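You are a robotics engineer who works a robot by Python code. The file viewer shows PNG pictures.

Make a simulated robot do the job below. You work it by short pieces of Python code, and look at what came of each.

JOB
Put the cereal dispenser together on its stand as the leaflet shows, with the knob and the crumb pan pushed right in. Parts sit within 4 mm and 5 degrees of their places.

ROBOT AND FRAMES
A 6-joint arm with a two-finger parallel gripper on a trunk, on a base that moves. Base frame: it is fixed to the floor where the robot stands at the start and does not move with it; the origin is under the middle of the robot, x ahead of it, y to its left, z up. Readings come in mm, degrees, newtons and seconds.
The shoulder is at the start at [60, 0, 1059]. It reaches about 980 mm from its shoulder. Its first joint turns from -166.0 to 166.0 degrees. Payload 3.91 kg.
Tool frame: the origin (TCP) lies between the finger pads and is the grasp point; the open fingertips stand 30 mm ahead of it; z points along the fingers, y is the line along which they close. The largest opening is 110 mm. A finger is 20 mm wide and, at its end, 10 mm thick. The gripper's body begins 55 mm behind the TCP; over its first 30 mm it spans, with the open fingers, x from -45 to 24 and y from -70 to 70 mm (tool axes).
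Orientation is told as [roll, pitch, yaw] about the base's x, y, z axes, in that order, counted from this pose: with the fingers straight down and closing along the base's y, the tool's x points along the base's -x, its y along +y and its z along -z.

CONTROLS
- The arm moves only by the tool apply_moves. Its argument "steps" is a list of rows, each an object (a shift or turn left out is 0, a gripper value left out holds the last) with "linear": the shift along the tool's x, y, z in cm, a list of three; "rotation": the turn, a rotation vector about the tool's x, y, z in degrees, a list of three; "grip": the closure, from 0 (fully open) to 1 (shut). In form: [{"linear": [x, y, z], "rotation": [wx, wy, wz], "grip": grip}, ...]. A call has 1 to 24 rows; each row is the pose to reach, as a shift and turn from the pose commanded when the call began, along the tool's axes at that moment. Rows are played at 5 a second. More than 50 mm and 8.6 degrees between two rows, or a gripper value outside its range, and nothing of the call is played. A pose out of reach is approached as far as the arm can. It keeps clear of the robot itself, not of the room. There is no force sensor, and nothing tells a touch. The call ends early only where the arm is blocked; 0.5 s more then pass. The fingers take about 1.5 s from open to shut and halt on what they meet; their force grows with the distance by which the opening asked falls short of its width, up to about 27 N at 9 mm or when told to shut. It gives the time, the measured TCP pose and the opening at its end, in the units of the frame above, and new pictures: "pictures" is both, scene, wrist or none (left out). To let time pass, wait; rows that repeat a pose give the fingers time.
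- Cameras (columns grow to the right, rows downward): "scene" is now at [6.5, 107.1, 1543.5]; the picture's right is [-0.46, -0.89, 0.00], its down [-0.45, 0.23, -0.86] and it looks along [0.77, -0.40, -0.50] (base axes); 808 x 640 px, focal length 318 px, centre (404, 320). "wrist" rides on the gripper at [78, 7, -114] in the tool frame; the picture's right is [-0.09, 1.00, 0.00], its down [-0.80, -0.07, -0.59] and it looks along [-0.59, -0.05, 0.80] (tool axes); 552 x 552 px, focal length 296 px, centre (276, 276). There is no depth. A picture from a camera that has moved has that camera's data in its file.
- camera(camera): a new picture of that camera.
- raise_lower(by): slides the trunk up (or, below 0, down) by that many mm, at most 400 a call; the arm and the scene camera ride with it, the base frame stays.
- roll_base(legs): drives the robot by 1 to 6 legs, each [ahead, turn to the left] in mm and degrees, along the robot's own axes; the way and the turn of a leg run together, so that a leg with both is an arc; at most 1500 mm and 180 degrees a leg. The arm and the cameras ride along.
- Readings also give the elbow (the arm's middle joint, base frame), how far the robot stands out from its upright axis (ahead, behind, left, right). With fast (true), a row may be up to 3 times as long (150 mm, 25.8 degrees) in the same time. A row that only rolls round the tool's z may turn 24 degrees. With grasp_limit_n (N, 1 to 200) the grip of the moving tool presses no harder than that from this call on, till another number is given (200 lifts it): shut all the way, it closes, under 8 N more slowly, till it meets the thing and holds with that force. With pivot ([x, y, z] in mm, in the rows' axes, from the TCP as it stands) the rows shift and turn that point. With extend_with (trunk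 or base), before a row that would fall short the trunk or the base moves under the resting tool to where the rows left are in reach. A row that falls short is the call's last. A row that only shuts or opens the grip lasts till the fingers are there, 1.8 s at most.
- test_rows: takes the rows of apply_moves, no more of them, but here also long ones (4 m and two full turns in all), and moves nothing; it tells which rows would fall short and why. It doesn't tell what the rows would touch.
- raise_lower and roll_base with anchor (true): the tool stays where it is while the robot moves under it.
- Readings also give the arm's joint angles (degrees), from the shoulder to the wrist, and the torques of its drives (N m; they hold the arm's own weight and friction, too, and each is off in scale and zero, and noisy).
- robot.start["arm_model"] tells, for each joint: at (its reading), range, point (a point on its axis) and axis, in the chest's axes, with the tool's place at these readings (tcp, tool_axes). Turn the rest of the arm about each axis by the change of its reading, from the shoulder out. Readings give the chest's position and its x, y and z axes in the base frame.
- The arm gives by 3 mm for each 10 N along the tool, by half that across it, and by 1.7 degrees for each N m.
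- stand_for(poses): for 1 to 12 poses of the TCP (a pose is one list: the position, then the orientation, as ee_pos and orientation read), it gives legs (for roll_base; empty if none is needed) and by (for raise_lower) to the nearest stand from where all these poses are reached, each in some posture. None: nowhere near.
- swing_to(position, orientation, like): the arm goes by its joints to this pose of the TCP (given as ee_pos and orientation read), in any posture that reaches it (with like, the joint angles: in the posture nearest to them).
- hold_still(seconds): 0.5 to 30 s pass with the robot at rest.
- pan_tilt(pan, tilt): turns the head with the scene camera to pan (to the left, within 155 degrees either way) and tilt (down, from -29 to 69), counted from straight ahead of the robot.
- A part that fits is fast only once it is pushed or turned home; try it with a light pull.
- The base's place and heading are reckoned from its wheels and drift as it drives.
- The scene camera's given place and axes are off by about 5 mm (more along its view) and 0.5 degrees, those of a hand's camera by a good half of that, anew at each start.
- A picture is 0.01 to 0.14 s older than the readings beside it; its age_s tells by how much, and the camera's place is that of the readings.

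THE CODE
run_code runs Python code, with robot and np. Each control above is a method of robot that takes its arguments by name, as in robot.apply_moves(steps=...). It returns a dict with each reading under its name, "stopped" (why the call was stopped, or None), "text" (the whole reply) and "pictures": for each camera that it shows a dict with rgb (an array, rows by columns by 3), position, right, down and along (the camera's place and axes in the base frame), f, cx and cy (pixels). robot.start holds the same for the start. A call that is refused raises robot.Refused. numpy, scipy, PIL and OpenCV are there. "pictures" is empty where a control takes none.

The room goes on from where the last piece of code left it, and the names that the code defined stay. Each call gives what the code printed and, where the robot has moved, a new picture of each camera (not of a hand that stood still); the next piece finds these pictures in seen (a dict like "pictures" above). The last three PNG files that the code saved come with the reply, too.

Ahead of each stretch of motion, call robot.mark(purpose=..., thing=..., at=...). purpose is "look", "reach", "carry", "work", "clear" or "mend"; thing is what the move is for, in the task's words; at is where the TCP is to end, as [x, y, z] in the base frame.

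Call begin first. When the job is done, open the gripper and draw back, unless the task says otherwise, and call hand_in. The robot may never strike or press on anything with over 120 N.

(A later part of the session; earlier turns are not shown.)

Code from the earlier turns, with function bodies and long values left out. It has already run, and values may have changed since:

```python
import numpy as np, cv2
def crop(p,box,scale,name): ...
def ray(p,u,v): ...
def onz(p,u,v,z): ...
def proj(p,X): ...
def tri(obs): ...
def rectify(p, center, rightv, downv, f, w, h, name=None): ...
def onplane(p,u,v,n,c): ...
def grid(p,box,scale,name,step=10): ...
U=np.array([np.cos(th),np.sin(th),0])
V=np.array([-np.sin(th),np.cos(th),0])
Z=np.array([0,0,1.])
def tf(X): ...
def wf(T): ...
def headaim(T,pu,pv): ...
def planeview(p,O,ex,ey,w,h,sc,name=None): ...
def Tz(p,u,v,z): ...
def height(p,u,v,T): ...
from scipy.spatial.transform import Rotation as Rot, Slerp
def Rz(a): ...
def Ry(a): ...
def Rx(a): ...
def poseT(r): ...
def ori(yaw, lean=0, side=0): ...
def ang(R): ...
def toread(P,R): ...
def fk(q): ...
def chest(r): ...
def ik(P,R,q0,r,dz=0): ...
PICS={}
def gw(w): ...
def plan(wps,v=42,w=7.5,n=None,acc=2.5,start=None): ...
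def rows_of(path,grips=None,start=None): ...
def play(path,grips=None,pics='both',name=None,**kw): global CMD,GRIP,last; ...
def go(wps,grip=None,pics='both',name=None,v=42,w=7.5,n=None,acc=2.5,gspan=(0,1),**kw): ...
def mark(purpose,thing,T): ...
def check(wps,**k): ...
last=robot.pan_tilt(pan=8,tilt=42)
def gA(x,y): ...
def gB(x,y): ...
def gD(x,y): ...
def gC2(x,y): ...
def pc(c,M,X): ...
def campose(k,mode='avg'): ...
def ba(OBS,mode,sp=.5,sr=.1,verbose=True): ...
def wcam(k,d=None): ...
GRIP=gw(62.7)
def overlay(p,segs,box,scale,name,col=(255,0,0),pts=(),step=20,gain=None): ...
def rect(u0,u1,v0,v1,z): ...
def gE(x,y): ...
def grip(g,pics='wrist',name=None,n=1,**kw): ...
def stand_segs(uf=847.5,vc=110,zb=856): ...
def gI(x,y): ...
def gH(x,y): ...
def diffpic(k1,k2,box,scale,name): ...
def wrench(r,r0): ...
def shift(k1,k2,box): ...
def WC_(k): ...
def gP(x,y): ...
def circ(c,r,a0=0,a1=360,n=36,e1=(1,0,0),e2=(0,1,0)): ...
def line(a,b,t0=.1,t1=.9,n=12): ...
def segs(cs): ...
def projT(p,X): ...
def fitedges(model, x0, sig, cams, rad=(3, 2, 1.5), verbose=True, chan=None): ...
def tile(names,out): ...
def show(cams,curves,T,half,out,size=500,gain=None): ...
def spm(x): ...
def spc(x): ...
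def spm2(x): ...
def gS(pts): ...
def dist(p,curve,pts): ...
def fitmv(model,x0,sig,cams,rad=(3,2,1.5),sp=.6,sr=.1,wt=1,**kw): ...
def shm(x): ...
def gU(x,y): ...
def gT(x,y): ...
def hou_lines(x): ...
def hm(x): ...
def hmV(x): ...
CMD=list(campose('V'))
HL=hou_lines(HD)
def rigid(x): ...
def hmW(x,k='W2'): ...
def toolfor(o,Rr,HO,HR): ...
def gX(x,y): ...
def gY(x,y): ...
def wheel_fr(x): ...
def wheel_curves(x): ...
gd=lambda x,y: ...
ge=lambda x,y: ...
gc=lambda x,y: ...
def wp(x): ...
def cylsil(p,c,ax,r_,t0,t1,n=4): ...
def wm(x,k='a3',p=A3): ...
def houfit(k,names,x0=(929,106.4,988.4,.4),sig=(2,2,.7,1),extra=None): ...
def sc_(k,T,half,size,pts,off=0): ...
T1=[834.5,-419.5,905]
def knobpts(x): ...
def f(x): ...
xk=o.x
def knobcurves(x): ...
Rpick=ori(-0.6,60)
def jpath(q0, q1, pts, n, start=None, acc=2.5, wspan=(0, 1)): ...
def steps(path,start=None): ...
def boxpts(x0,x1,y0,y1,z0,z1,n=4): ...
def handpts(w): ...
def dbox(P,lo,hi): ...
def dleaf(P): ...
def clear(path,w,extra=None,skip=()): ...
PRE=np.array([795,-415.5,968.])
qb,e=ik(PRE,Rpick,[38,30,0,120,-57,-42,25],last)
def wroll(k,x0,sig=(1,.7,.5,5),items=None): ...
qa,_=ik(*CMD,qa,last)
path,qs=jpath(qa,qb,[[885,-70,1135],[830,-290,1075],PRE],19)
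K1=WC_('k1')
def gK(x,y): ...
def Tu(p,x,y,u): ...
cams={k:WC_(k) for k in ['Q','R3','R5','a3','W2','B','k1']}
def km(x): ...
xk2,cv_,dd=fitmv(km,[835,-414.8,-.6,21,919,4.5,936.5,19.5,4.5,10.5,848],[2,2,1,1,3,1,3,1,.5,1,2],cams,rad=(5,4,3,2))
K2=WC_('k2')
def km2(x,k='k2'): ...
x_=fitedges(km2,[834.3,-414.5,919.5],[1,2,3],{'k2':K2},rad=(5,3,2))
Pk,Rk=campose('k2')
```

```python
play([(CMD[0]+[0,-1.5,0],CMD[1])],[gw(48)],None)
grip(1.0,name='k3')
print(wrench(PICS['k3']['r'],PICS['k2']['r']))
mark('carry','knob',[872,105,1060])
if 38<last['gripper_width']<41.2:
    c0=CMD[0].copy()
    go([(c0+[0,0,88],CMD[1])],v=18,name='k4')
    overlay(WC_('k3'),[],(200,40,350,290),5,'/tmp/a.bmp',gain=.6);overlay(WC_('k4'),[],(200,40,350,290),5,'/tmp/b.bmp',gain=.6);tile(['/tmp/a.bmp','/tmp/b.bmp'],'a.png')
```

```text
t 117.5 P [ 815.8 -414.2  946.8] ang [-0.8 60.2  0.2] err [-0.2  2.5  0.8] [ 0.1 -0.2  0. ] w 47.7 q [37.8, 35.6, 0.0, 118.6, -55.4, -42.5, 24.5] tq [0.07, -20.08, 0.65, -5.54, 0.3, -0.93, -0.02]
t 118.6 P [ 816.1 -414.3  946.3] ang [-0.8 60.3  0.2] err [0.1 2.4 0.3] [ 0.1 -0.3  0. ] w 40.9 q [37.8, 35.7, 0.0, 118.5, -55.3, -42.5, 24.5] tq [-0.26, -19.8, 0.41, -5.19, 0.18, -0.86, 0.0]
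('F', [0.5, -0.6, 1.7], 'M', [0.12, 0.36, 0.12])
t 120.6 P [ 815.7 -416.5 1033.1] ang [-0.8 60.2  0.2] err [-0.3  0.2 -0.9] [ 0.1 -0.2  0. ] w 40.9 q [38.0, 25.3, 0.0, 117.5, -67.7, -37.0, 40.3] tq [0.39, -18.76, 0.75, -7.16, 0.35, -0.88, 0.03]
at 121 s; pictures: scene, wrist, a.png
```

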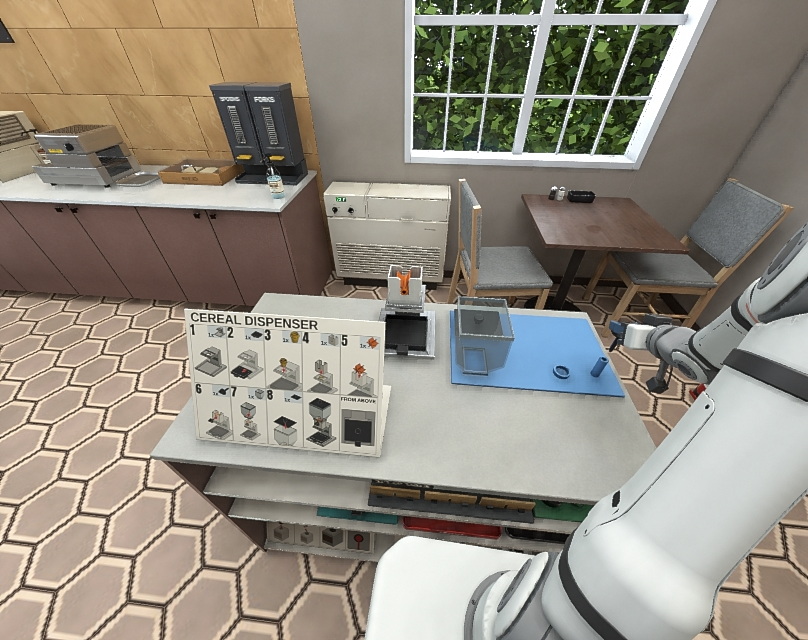

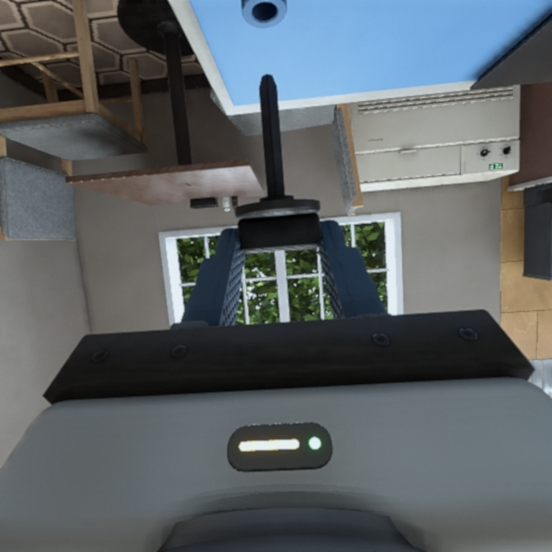

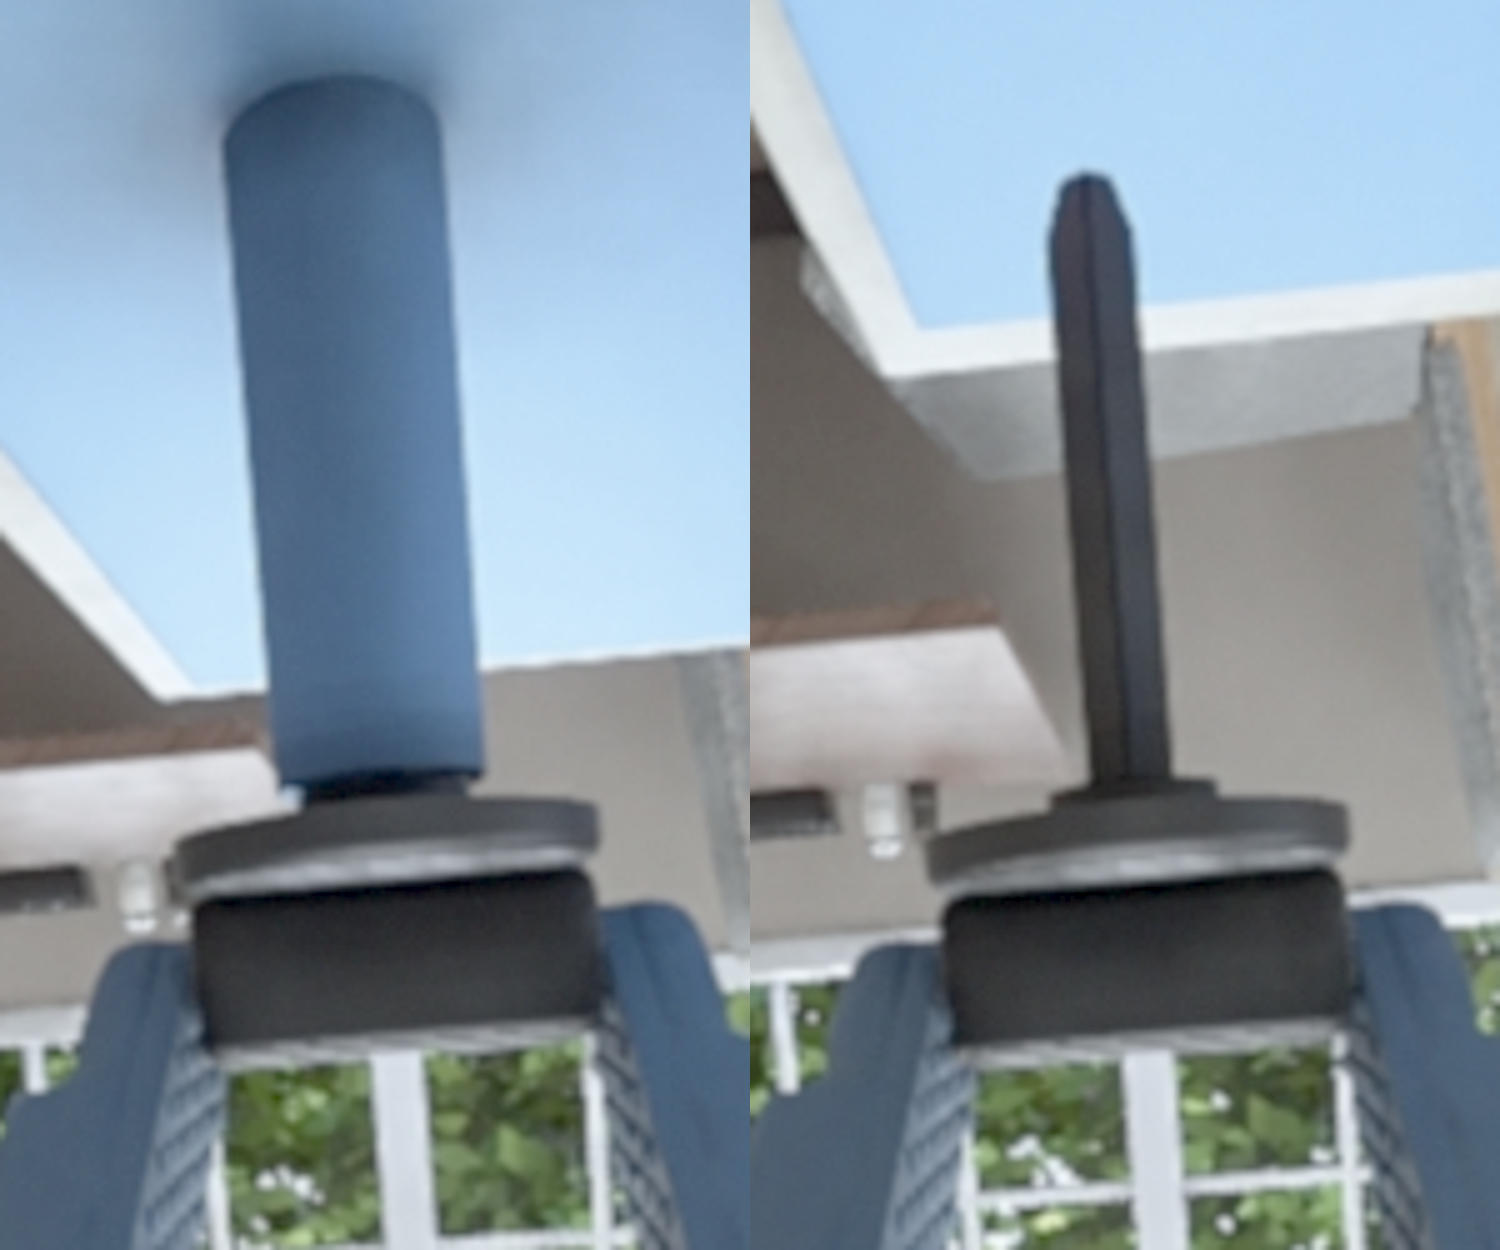

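```python
K4=WC_('k4');P4,R4_=campose('k4');P3,R3_=campose('k3')
x3_=fitedges(lambda x:km2(x,'k3'),[834.3,-415,919.7],[1.5,2,2],{'k3':WC_('k3')},rad=(3,2))
print('disc top in tool (k3)',R3_.T@(x3_-P3),P3)
def knob_model(o,Rr,L=67.5,w=4.15):
    # frame: origin = disc's outer face centre, x along shaft, y along wing, z to the camera side
    T=lambda P:np.array(P,float)@Rr.T+o;D={}
    for nm,sg in (('l',1),('r',-1)):
        D['sh'+nm]=T(line([11,sg*w,w*.577],[L-7,sg*w,w*.577],0,1,16));D['sht'+nm]=T(line([45,sg*w,w*.577],[L-7,sg*w,w*.577],0,1,8));D['we'+nm]=T(line([-2,sg*20.3,5],[-14,sg*20.3,5],0,1,5))
    D['disc']=T(circ([5.7,0,0],21.3,35,145,14,(0,1,0),(0,0,1)));D['wb']=T(line([0,-15,5],[0,15,5],0,1,8))
    D['tip']=T(np.array([[L,-1.5,2.1],[L,0,2.9],[L,1.5,2.1]]));D['col']=T(circ([9.2,0,0],8.4,20,50,3,(0,1,0),(0,0,1)))
    return D
Rk0=np.array([[0,0,-1.],[0,-1,0],[-1,0,0]]).T
print(np.linalg.det(Rk0))
o0=P4+R4_@(R3_.T@(x3_-P3))
def km4(x):
    D=knob_model(x[:3],Rz(-.7)@Rx(x[3])@Ry(x[4])@Rk0,x[5],x[6]);return [('k4',D[n]) for n in ('shl','shr','disc','wb','tip')]
x4=fitedges(km4,[*o0,0,0,67.5,4.15],[.5,2,2,2,.3,4,.5],{'k4':K4},rad=(4,3,2))
KO=R4_.T@(x4[:3]-P4);KR=R4_.T@Rz(-.7)@Rx(x4[3])@Ry(x4[4])@Rk0;KL=x4[5];KW=x4[6];print(KO,KR[:,0]*100,'tip',KO+KR[:,0]*KL)
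overlay(K4,segs([c for _,c in km4(x4)]),(200,40,350,290),5,'a.png',gain=.6)
# plan
ROLL=-10.;Rk_in=Rz(.3)@Rx(ROLL)
def knobpose(tip,Rr): return toolfor(np.array(tip,float)-Rr[:,0]*KL,Rr,KO,KR)
KPTS=np.vstack([line(KO,KO+KR[:,0]*KL,0,1,8),circ(KO+KR[:,0]*3,22,n=13,e1=KR[:,1],e2=KR[:,2])])
for tip in ([885,106,1060],[890,106,1039],[895,106,1039],[955,106,1039]):
    tp,tr=knobpose(tip,Rk_in);print(tp,ang(tr),ik(tp,tr,[-30,17,0,110,-29,28,-129],last),clear([(tp,tr)],41),clear([(tp,tr)],41,KPTS))
```

```text
fit [834.33, -415.23, 919.84] med res 0.21 n 45 / 46
disc top in tool (k3) [14.2 -0.2 28.8] [ 816.4 -414.9  946.4]
1.0
fit [833.57, -416.82, 1007.3, -0.02, 0.54, 66.39, 4.23] med res 0.18 n 56 / 57
[14.1 -0.1 29.1] [87.2 -0.2 48.9] tip [72.  -0.2 61.6]
[ 792.1  108.7 1078.3] [-174.2  -28.8   11.6] (array([ -34.8,   16.9,    0. ,  107.6,  -36.9,   40.5, -125.1]), 0.0) [[ 12.  196.  108.9  89.1  83.4]] [[ 12.  192.3 108.9  60.1  14. ]]
[ 797.1  108.7 1057.3] [-174.2  -28.8   11.6] (array([ -34.4,   18.9,    0. ,  108.3,  -38.9,   38.2, -122.8]), 0.0) [[  5.4 175.  104.2  74.2  78.4]] [[  5.4 171.3 104.2  39.    9. ]]
[ 802.1  108.7 1057.3] [-174.2  -28.8   11.6] (array([ -34.1,   19.5,    0. ,  107.5,  -38.7,   38.2, -123.4]), 0.0) [[  9.  175.  104.2  69.7  73.4]] [[  9.  171.3 104.2  39.    4. ]]
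[ 862.1  108.7 1057.3] [-174.2  -28.8   11.6] (array([ -30.8,   25.9,    0. ,   97.2,  -35.1,   39.6, -130.5]), 0.0) [[ 61.4 175.  104.2  28.1  13.4]] [[ 61.4 171.3 104.2  17.3   0. ]]
at 121 s; pictures: a.png
```

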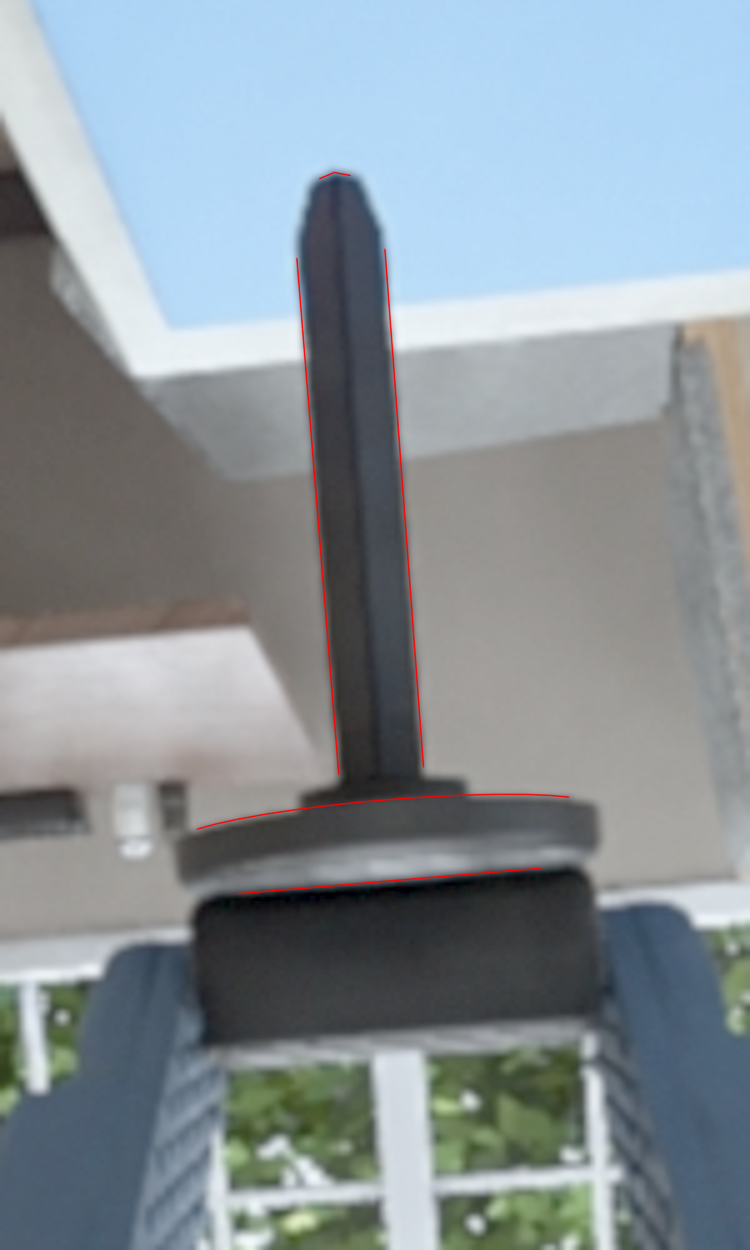

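```python
KR=R4_.T@Rz(-.7)@Rx(x4[3])@Ry(.15)@Rk0;KL=66.6
def handpts(w):
    return np.vstack([boxpts(-10,10,w/2,w/2+12,-55,30),boxpts(-10,10,-w/2-12,-w/2,-55,30),boxpts(-24,24,-62,62,-112,-55,9),boxpts(-46,-24,-16,16,-118,-68,8),boxpts(66,106,-11,24,-140,-100),
      np.vstack([circ([0,0,z],39,n=25) for z in (-115,-130,-150,-180)]),np.vstack([circ([0,0,z],55,n=13) for z in (-190,-230)])])
end=knobpose([884,80,1066],Rz(.3)@Ry(4)@Rx(ROLL));print(end[0],ang(end[1]))
qa,_=ik(*CMD,last['joint angles'],last);qe,e=ik(*end,[-30,17,0,110,-36,38,-125],last);print(qa,qe,e)
path,qs=jpath(qa,qe,[[812,-385,1085],[795,-230,1140],[785,-50,1140],end[0]],24,acc=1.5)
print(np.c_[np.array([p for p,_ in path]),np.array([ang(R_) for _,R_ in path]),steps(path),clear(path,41,KPTS)])
print(robot.test_rows(steps=rows_of(path))['text'])
```

```text
[ 792.2   82.7 1090.5] [-174.3  -25.2   11.2]
[ 37.9  25.3   0.  117.  -68.3 -36.6  41. ] [ -31.4   15.3    0.   106.8  -30.2   43.  -134.6] 0.0
[[ 815.5 -413.2 1042.     5.1   59.8   -5.7    8.8    3.   474.3  103.
   193.9  426.3  429. ]
 [ 814.1 -402.4 1063.4   19.7   57.7  -20.2   23.9    8.1  457.9  125.7
   188.2  416.   416.2]
 [ 812.4 -388.4 1082.    32.3   53.3  -32.3   23.3    8.5  440.1  147.2
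   180.3  404.2  402.3]
 [ 810.4 -371.6 1094.6   41.4   47.6  -40.3   21.1    8.2  421.5  163.9
   168.9  390.8  387.7]
 [ 807.9 -351.6 1106.4   48.7   41.2  -45.9   23.4    8.3  401.7  180.9
   156.2  376.7  372.4]
 [ 805.1 -329.  1117.2   54.8   34.4  -49.8   25.2    8.3  381.5  197.8
   144.5  362.6  357. ]
 [ 802.3 -304.8 1126.4   60.3   27.5  -52.3   26.1    8.3  361.6  213.9
   134.9  349.1  342.4]
 [ 799.6 -279.7 1133.6   65.3   20.6  -53.7   26.2    8.3  342.6  228.3
   125.6  335.7  329. ]
 [ 797.1 -254.6 1138.3   70.1   13.7  -54.2   25.6    8.4  325.   240.4
   110.7  317.6  314.4]
 [ 795.  -230.4 1140.    74.9    6.9  -53.8   24.4    8.4  308.   249.2
    97.1  300.1  296.4]
 [ 793.2 -206.6 1140.    79.9    0.2  -52.5   23.9    8.5  285.4  249.9
    85.5  283.3  278.9]
 [ 791.4 -182.3 1140.    85.4   -6.2  -50.7   24.3    8.6  263.5  249.
    78.   267.   255.4]
 [ 789.6 -157.7 1140.    91.5  -12.3  -48.3   24.6    8.6  242.1  248.7
    75.7  250.   228.2]
 [ 787.9 -133.  1140.    98.2  -17.9  -45.1   24.7    8.7  220.9  248.9
    75.9  227.5  201.8]
 [ 786.6 -108.4 1140.   105.6  -23.   -41.1   24.7    8.7  197.5  249.6
    76.6  205.3  176.9]
 [ 785.6  -84.  1140.   113.8  -27.5  -36.3   24.4    8.8  175.2  250.9
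    77.9  185.5  154.1]
 [ 785.1  -60.  1140.   122.8  -31.1  -30.7   24.     8.7  154.7  252.5
    79.5  168.7  134.3]
 [ 785.1  -36.5 1139.3  132.5  -33.8  -24.3   23.5    8.7  135.7  253.9
    80.9  154.8  117.9]
 [ 785.6  -13.3 1134.9  143.   -35.1  -17.    23.6    8.8  116.6  251.9
    78.9  139.3  103.9]
 [ 786.5    9.7 1127.3  153.8  -34.9   -9.3   24.2    9.    93.3  244.4
    75.   122.2   89.2]
 [ 787.8   32.4 1117.3  164.4  -33.2   -1.9   24.9    9.1   71.1  232.9
    74.   107.    63.4]
 [ 789.5   54.9 1105.8  174.4  -30.3    4.7   25.3    9.1   53.3  219.9
    77.9   90.2   29.9]
 [ 791.5   75.3 1094.6 -177.2  -26.7    9.6   23.4    8.3   41.4  207.4
    86.1   72.8   15.6]
 [ 792.2   82.7 1090.5 -174.3  -25.2   11.2    8.5    3.    37.1  202.8
    90.1   66.6   15.2]]
would fall short: row 23, 24 (row 23: joint 6 at its end (1 is at the shoulder); short by 7.0 mm and 100.0 degrees; another posture of the arm reaches the last pose; with extend_with the robot looks for a place from which the rows are in reach)
at 121 s; pictures: scene, wrist
```

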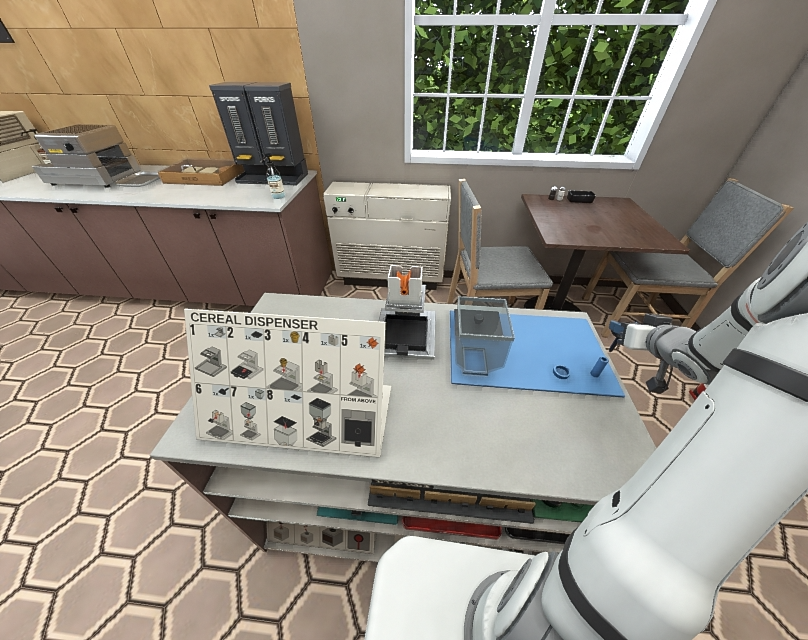

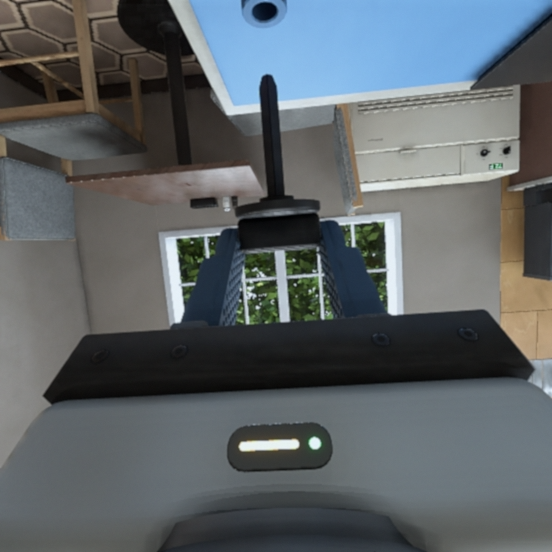

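```python
qm=qa+(qe-qa)*.78
mid=np.array([785,-30,1138.])
path1,qs1=jpath(qa,qm,[[812,-385,1085],[795,-230,1140],mid],22,acc=2.5)
path2,qs2=jpath(qs1[-1],qe,[[787,25,1122],end[0]],8,start=path1[-1],acc=2.5)
print(steps(path1).max(0),steps(path2,path1[-1]).max(0),clear(path1,41,KPTS).min(0),clear(path2,41,KPTS).min(0),qs1[-1])
print(robot.test_rows(steps=rows_of(path1))['text'])
rows=rows_of(path1[1::2]+path2);prev=None
for r_ in rows:
    v_=np.array(r_['rotation'])
    if prev is not None and v_@prev<0: v_=v_*(1-360/np.linalg.norm(v_));r_['rotation']=v_.tolist()
    prev=v_
print(robot.test_rows(steps=rows)['text'])
```

```text
[23.6  7.9] [22.2  8.1] [130.2  99.2  75.6 150.7 113.8] [ 37.1 202.8  75.1  66.6  15.2] [-18.5   1.6   0.  120.5 -38.6  25.5 -96. ]
every row is in reach
every row is in reach
at 121 s; pictures: scene, wrist
```

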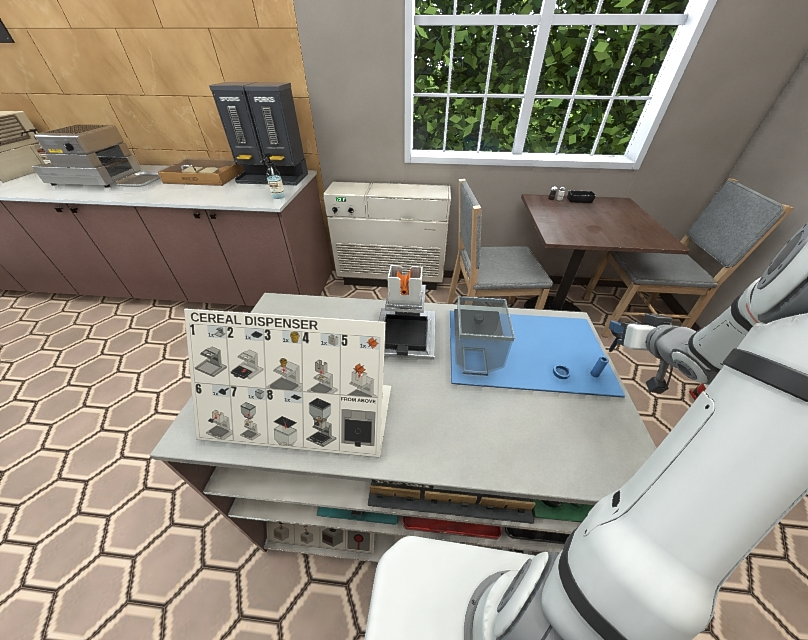

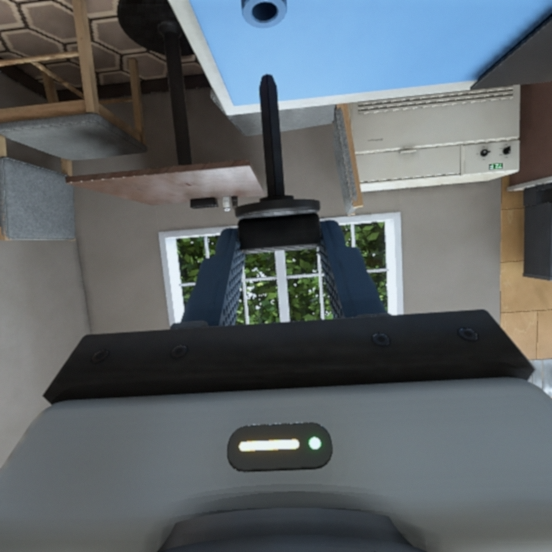

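```python
play(path1,name='k5')
if not last['stopped'] and 'out of reach' not in last['text'] and abs(last['joint angles'][4]-qs1[-1][4])<20:
    play(path2,name='k6')
    K6=WC_('k6');print(shift('k4','k6',(240,195,322,250)))
    overlay(K6,segs(HL[n]@Rz(.3).T+[927.3,105.5,988.5] for n in HL)+segs([circ([895.5,106.3,1039],9.8,e1=(0,1,0),e2=(0,0,1))]),(130,0,360,260),5,'a.png',gain=.7)
    overlay(K6,[],(130,0,360,260),5,'b.png',gain=.7)
```

```text
t 125.2 P [ 785.5  -28.8 1136.2] ang [135.5 -34.5 -22.1] err [ 0.5  1.2 -1.8] [-0.2 -0.1 -0.1] w 40.9 q [-18.9, 1.8, 0.0, 120.8, -39.8, 25.5, -94.5] tq [0.28, -11.37, 0.67, -8.66, -0.29, -0.51, 0.02]
t 127.3 P [ 793.8   83.9 1087.3] ang [-174.   -25.3   11.3] err [ 1.5  1.2 -3.2] [-0.1 -0.1  0.2] w 40.9 q [-31.7, 15.3, 0.0, 107.2, -30.8, 42.6, -134.0] tq [-0.13, -16.26, 0.56, -8.24, -0.35, -0.21, 0.11]
[1.41, -7.62]
at 127 s; pictures: scene, wrist, a.png, b.png
```

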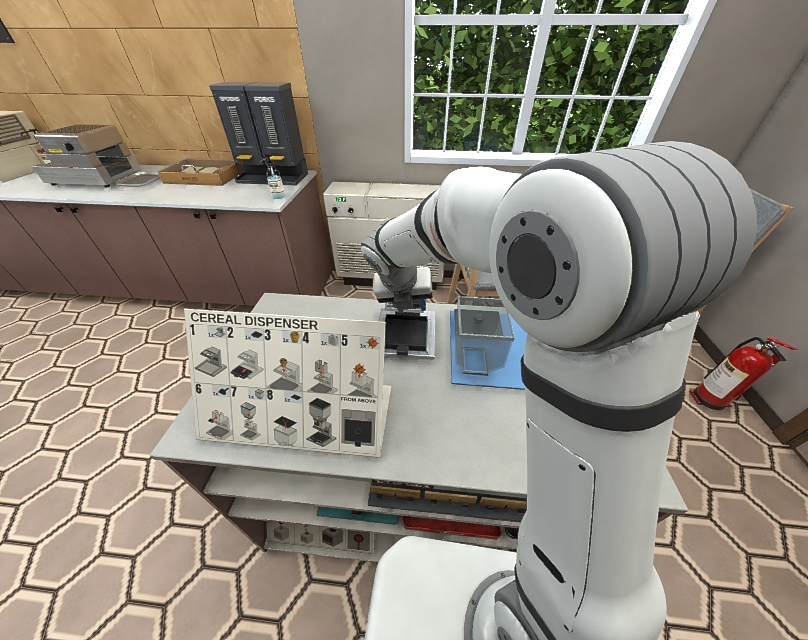

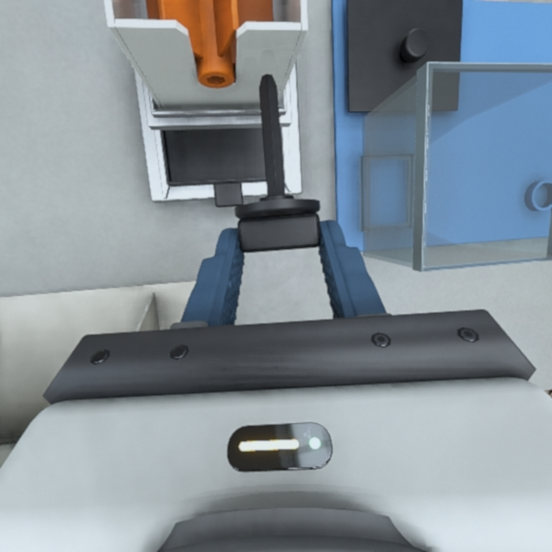

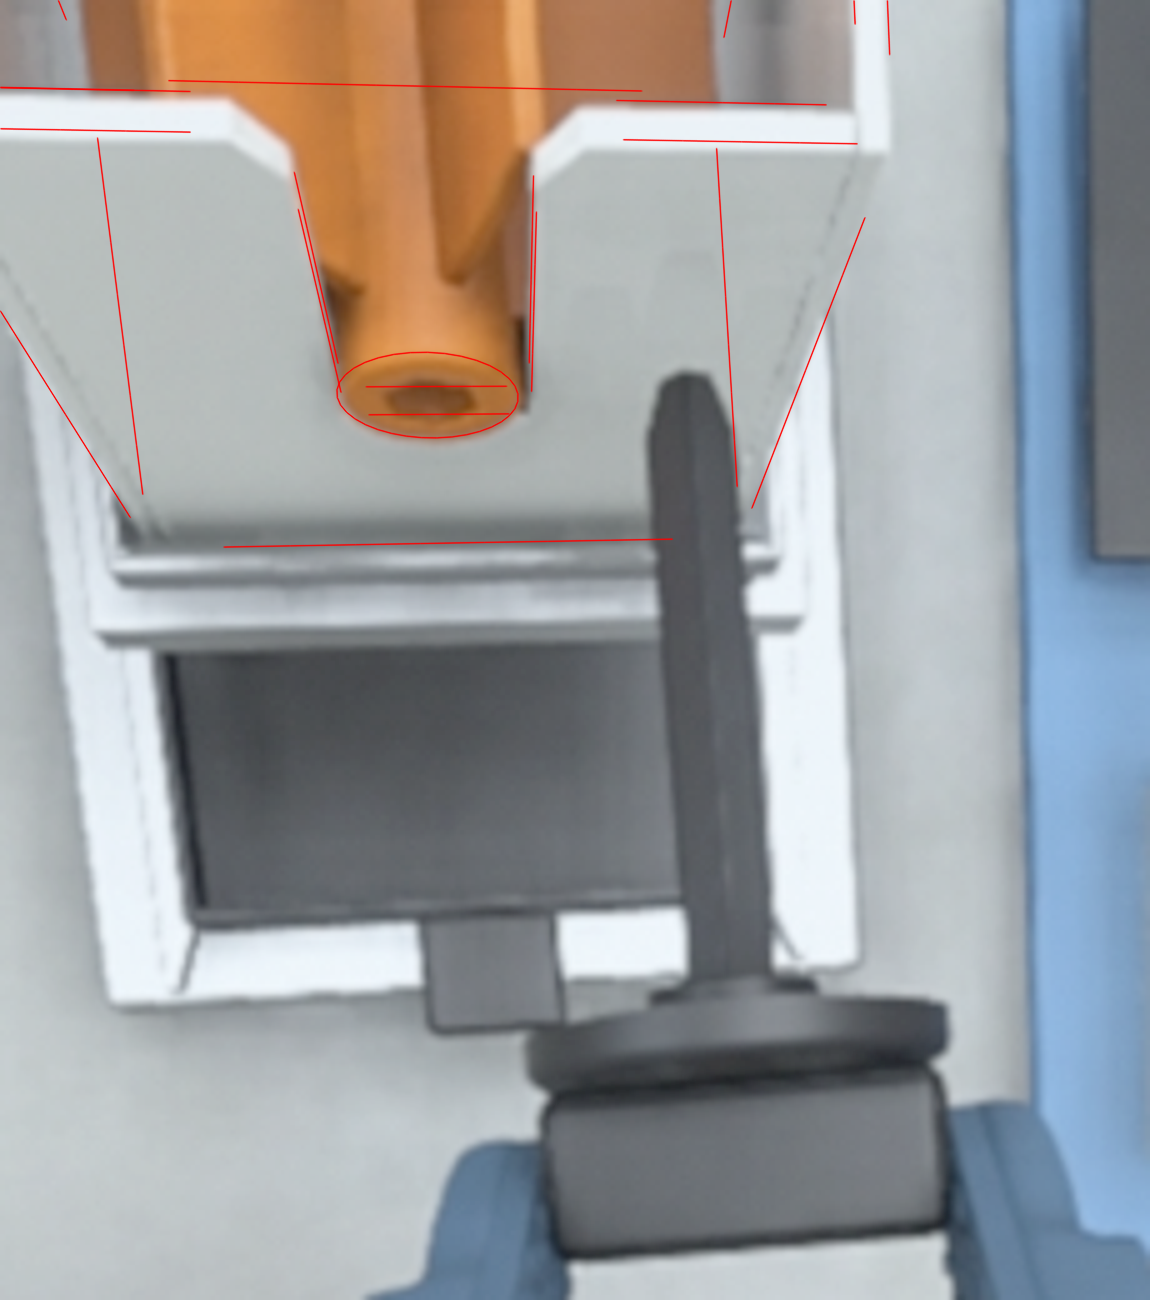

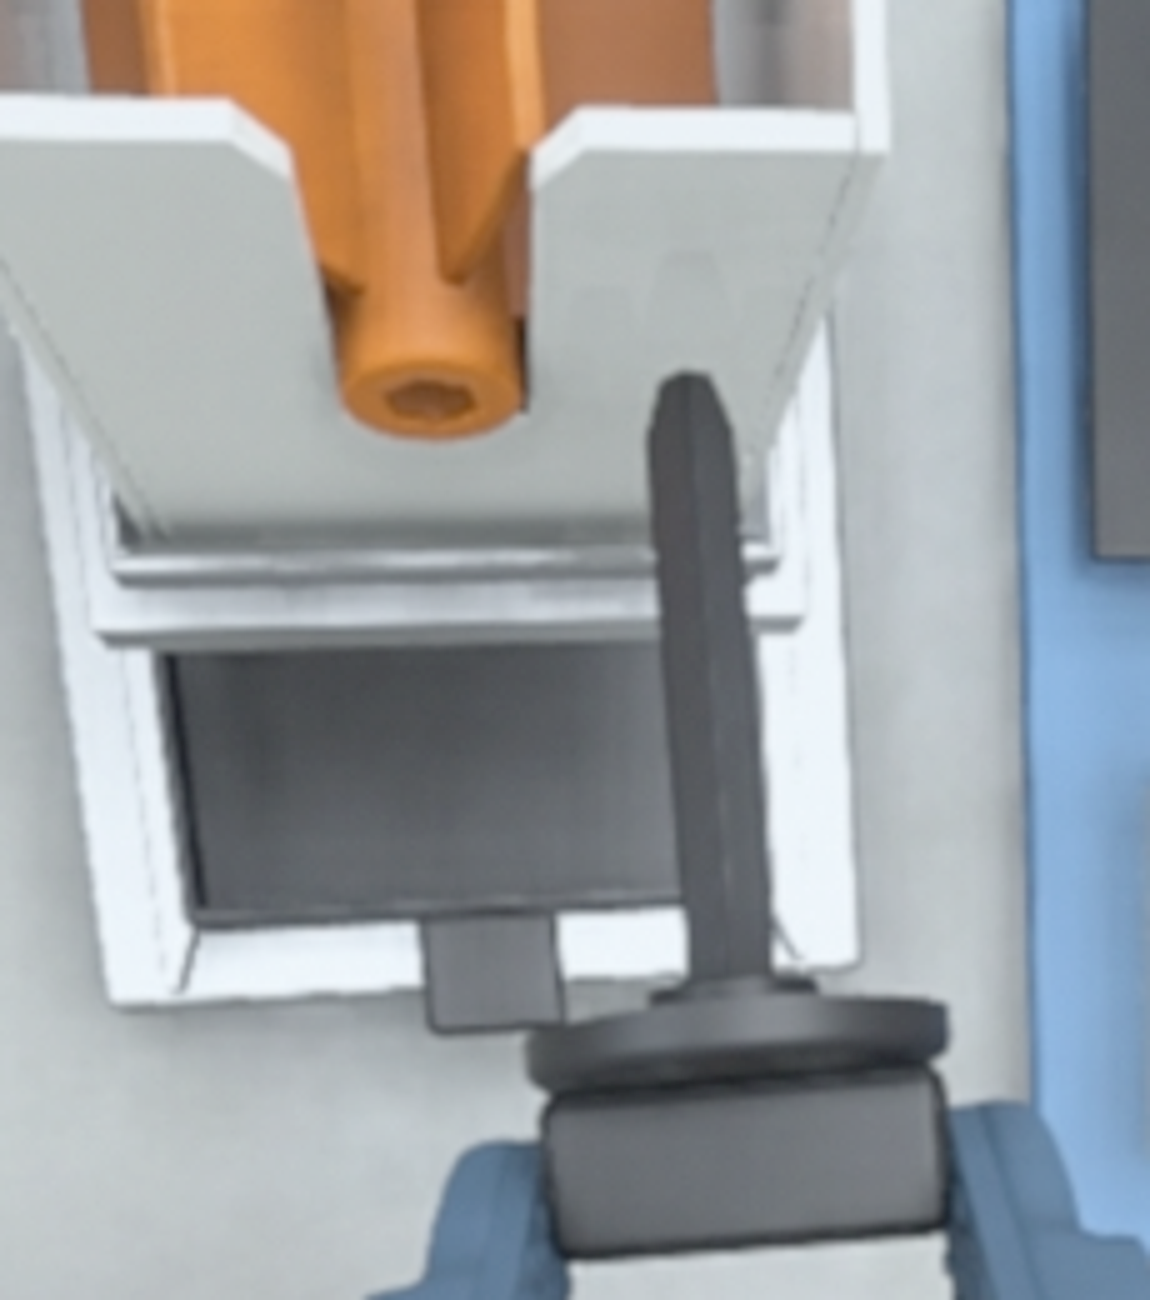

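```python
def hubfit(k,x0,arc=(180,360),names=('to_fl','to_fr','ti_fl','ti_fr','si_fl','si_fr','ti_r','to_r'),sig=(2,2,2,.5,1,.7,5),pad=True):
    p=WC_(k)
    def m(x):
        Rr=Rz(x[3]);o=np.array(x[:3]);cs=[HL[n]@Rr.T+o for n in names]
        c=Rr@[-30.8+x[4],x[5],50.3]+o
        cs.append(circ(c,9.75,arc[0],arc[1],14,Rr[:,1],Rr[:,2]))
        if pad:
            cw=Rr@[x[4],x[5],50.3]+o;Rw_=Rr@Rx(x[6])
            for i,t in ((0,1.5),(3,-1.5),(2,1.5),(1,-1.5)):
                a=np.radians(60*i);e=33*np.array([0,np.cos(a),np.sin(a)])+t*np.array([0,-np.sin(a),np.cos(a)])
                t0,t1=(-8,2) if i in (0,3) else (-17,-12)
                cs.append(line(e+[t0,0,0],e+[t1,0,0],0,1,5)@Rw_.T+cw)
        return [(k,c_) for c_ in cs]
    x=fitedges(m,x0,sig,{k:p},rad=(3,2,1.5));return x,Rz(x[3])@[-30.8+x[4],x[5],50.3]+x[:3],m(x)
def tipnow(k):
    P,R=campose(k);return P+R@(KO+KR[:,0]*KL),Rot.from_matrix(R@KR).as_euler('ZYX',degrees=True)
xb,bore,cv_=hubfit('k6',[926.7,105.4,988.5,.3,-.8,.5,-10]);print('bore',bore,'tip',tipnow('k6'))
overlay(K6,segs([c for _,c in cv_]),(100,0,320,120),6.5,'a.png',gain=.7)
im=planeview(K6,wf(bore+[0,14,14]),-V,-Z,28,28,25,'b.png')
tgt=knobpose(bore+[-3.5,0,.5]-[1.2,.9,-1],Rz(.3)@Ry(2.5)@Rx(xb[6]));print(tgt[0],clear([tgt],41,KPTS))
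```

```text
fit [926.76, 105.61, 988.44, 0.34, -0.7, 0.27, -10.88] med res 0.23 n 60 / 80
bore [ 895.3  105.7 1038.7] tip (array([ 885.4,   81.3, 1063.9]), array([  0.5,   3.9, -10.1]))
[ 798.2  107.8 1062.3] [[ 10.8 175.4 103.7  40.7   8.6]]
at 127 s; pictures: a.png, b.png
```

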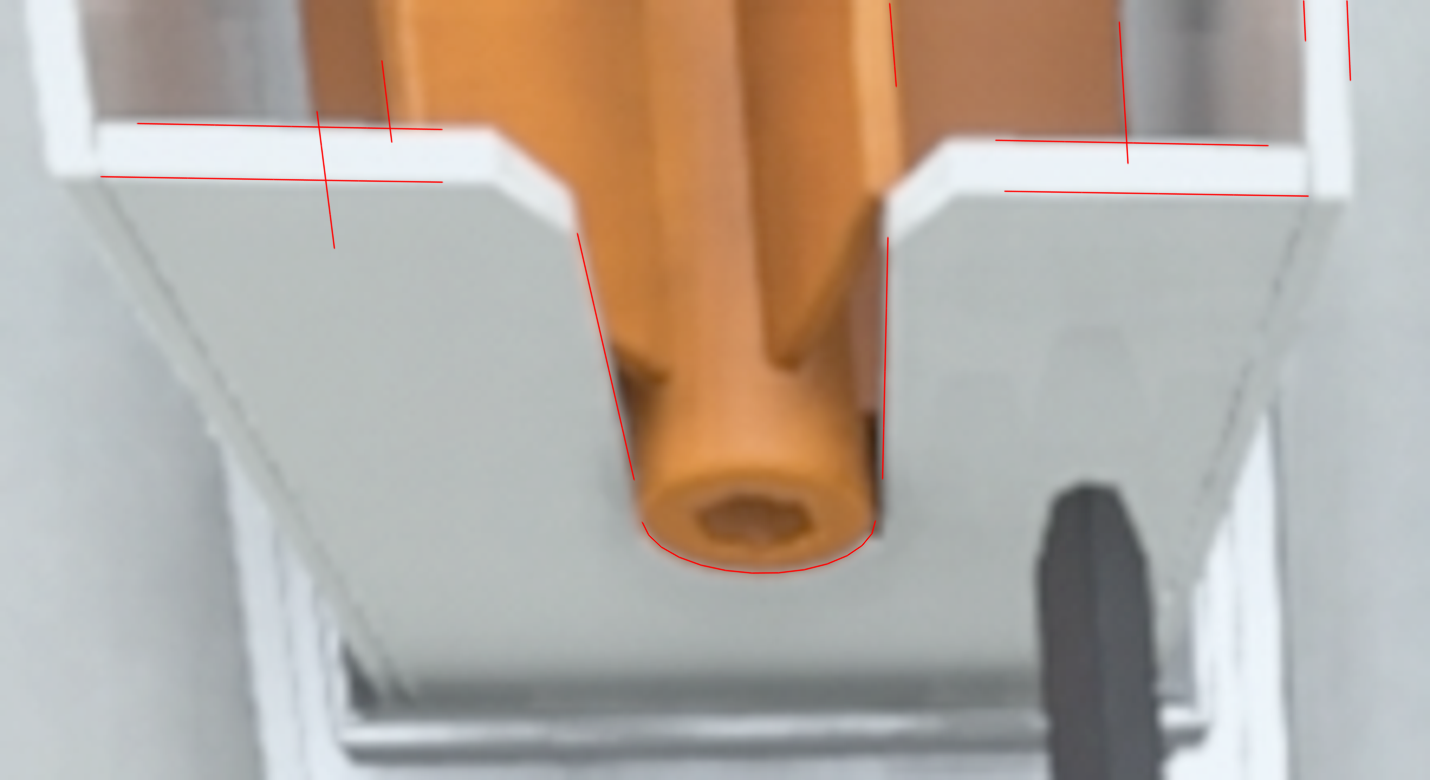

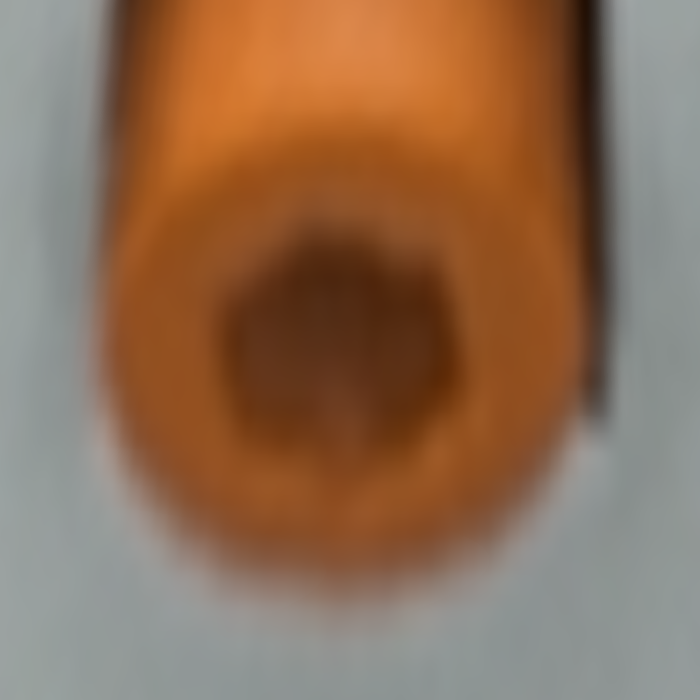

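```python
ROLL=-10.5
tgt=knobpose(np.array([895.3,105.8,1038.8])+[-3,0,.5]-[1.2,.9,-1],Rz(.3)@Ry(2.5)@Rx(ROLL))
go([(tgt[0]+[-1,-6,8],tgt[1]),tgt],v=7,name='k7')
K7=WC_('k7')
xb,bore,cv_=hubfit('k7',xb,arc=(-30,40));t_,a_=tipnow('k7');print('bore',bore,'tip',t_,a_,'d',t_-bore)
overlay(K7,segs([c for _,c in cv_]),(180,0,360,130),8,'a.png',gain=.7)
print(wrench(PICS['k7']['r'],PICS['k6']['r']))
```

```text
t 129.1 P [ 801.1  107.5 1060.6] ang [-174.1  -26.7   11.9] err [ 2.4 -0.3 -1.8] [ 0.  -0.  -0.2] w 40.9 q [-34.0, 19.4, 0.0, 106.4, -35.2, 40.6, -127.2] tq [-0.44, -17.75, 0.89, -8.88, -0.51, -0.22, 0.05]
fit [924.98, 105.04, 989.84, 0.25, -0.16, 2.15, -10.88] med res 0.21 n 30 / 80
bore [ 894.   107.1 1040.1] tip [ 892.8  104.6 1039. ] [  0.2   2.5 -10.5] d [-1.2 -2.5 -1.2]
('F', [1.0, -0.0, -2.5], 'M', [0.03, 0.08, -0.07])
at 129 s; pictures: scene, wrist, a.png
```

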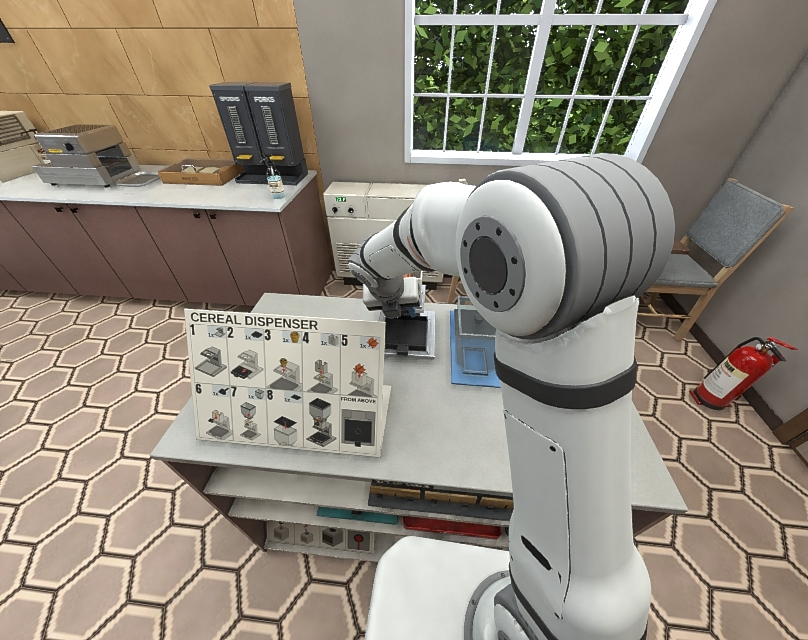

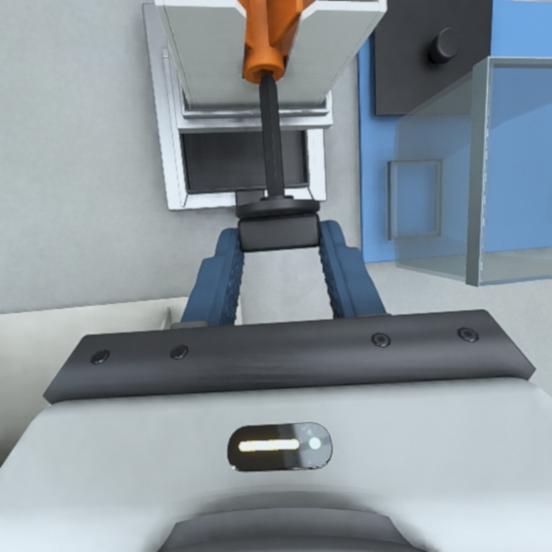

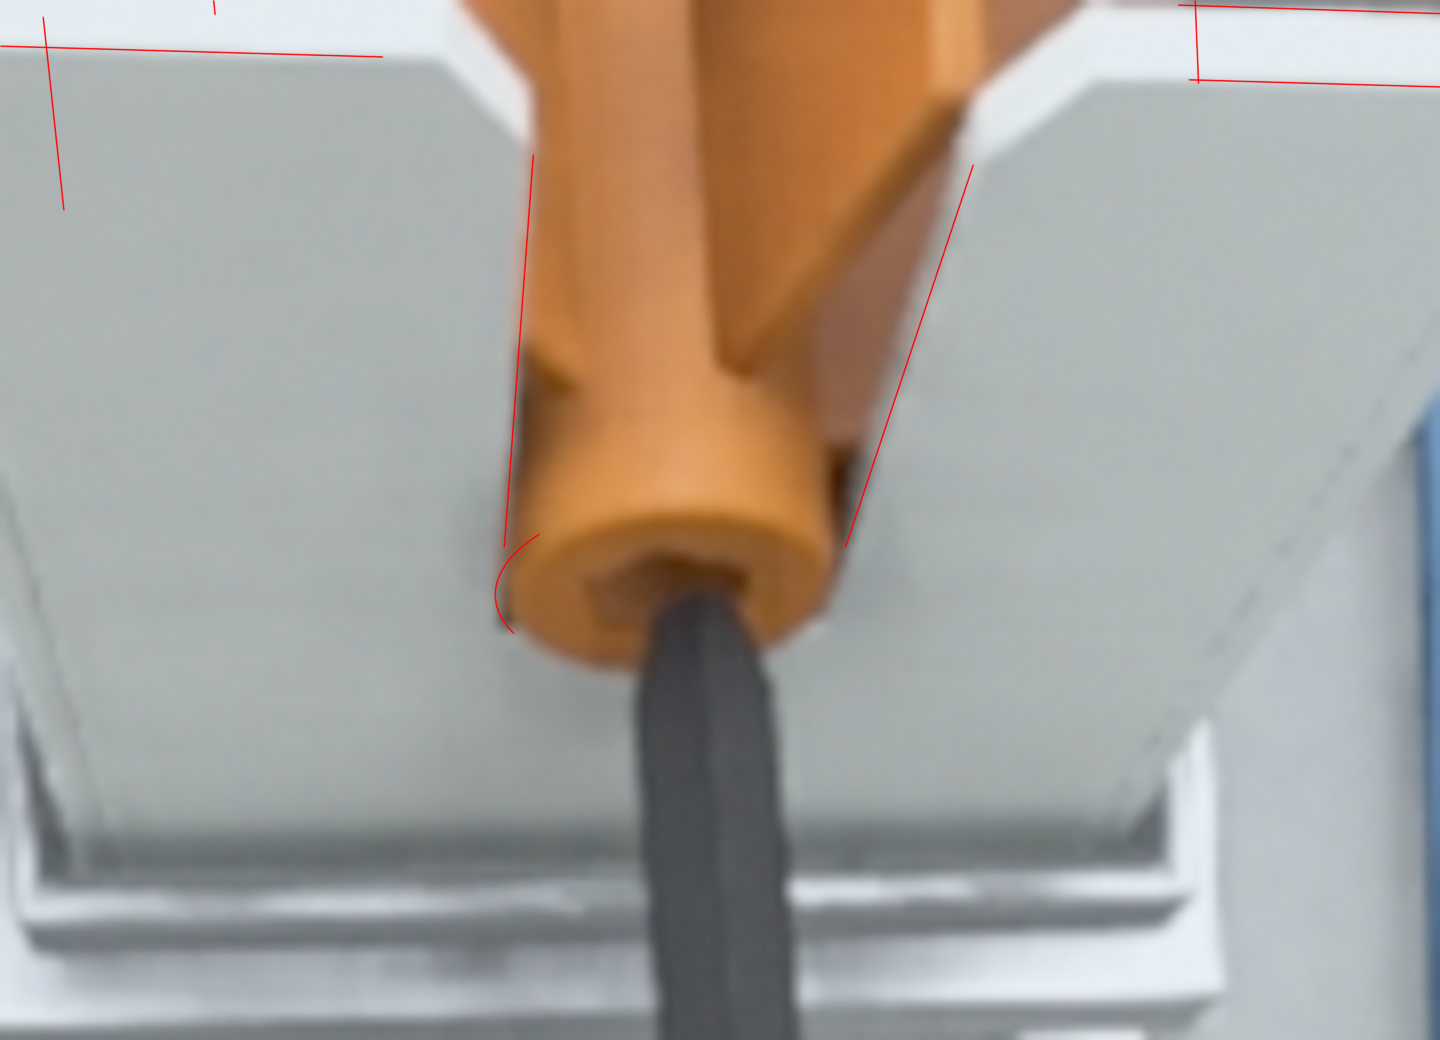

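```python
HL['v_fl_u']=line([-28.7,41.7,55],[-28.7,41.7,86],0,1,8);HL['v_fr_u']=line([-28.7,-41.7,55],[-28.7,-41.7,86],0,1,8)
HL['v_fl_d']=line([-28.7,41.7,10],[-28.7,41.7,50],0,1,8);HL['v_fr_d']=line([-28.7,-41.7,10],[-28.7,-41.7,50],0,1,8)
HL['to_r_f']=line([-28,-41.7,89.3],[-25,-41.7,89.3],0,1,4);HL['to_l_f']=line([-28,41.7,89.3],[-26.5,41.7,89.3],0,1,3)
def hub2(k,x0,names):
    p=WC_(k)
    def m(x):
        Rr=Rz(x[3]);return [(k,HL[n]@Rr.T+x[:3]) for n in names]
    x=fitedges(m,x0,(2,2,2,.2),{k:p},rad=(3,2,1.5));return x,m(x)
nm=['to_fl','to_fr','si_fl','si_fr','v_fl_u','v_fr_u','v_fl_d','v_fr_d','to_r_f','to_l_f']
x6,c6=hub2('k6',[926.7,105.6,988.5,.3],nm);x7,c7=hub2('k7',[925.8,105.4,989,.3],nm)
b6=Tu(K6,100+755/6.5,520/6.5,895.3);print('bore k6 rel',b6-x6[:3])
rel=np.array([895.3,105.85,1038.8])-x6[:3];b7=x7[:3]+rel;print('bore k7',b7,projT(K7,[b7]),'tip-bore',tipnow('k7')[0]-b7)
overlay(K7,segs([c for _,c in c7]+[circ(b7,9.75,e1=(0,1,0),e2=(0,0,1))]),(140,0,400,130),5.5,'a.png',gain=.7,pts=[b7,tipnow('k7')[0]])
```

```text
fit [927.35, 105.62, 987.34, 0.36] med res 0.3 n 50 / 59
fit [926.91, 105.05, 986.95, 0.41] med res 0.33 n 52 / 59
bore k6 rel [-32.    0.5  51.6]
bore k7 [ 894.9  105.3 1038.4] [[265.4  73.9]] tip-bore [-2.  -0.7  0.6]
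at 129 s; pictures: a.png
```

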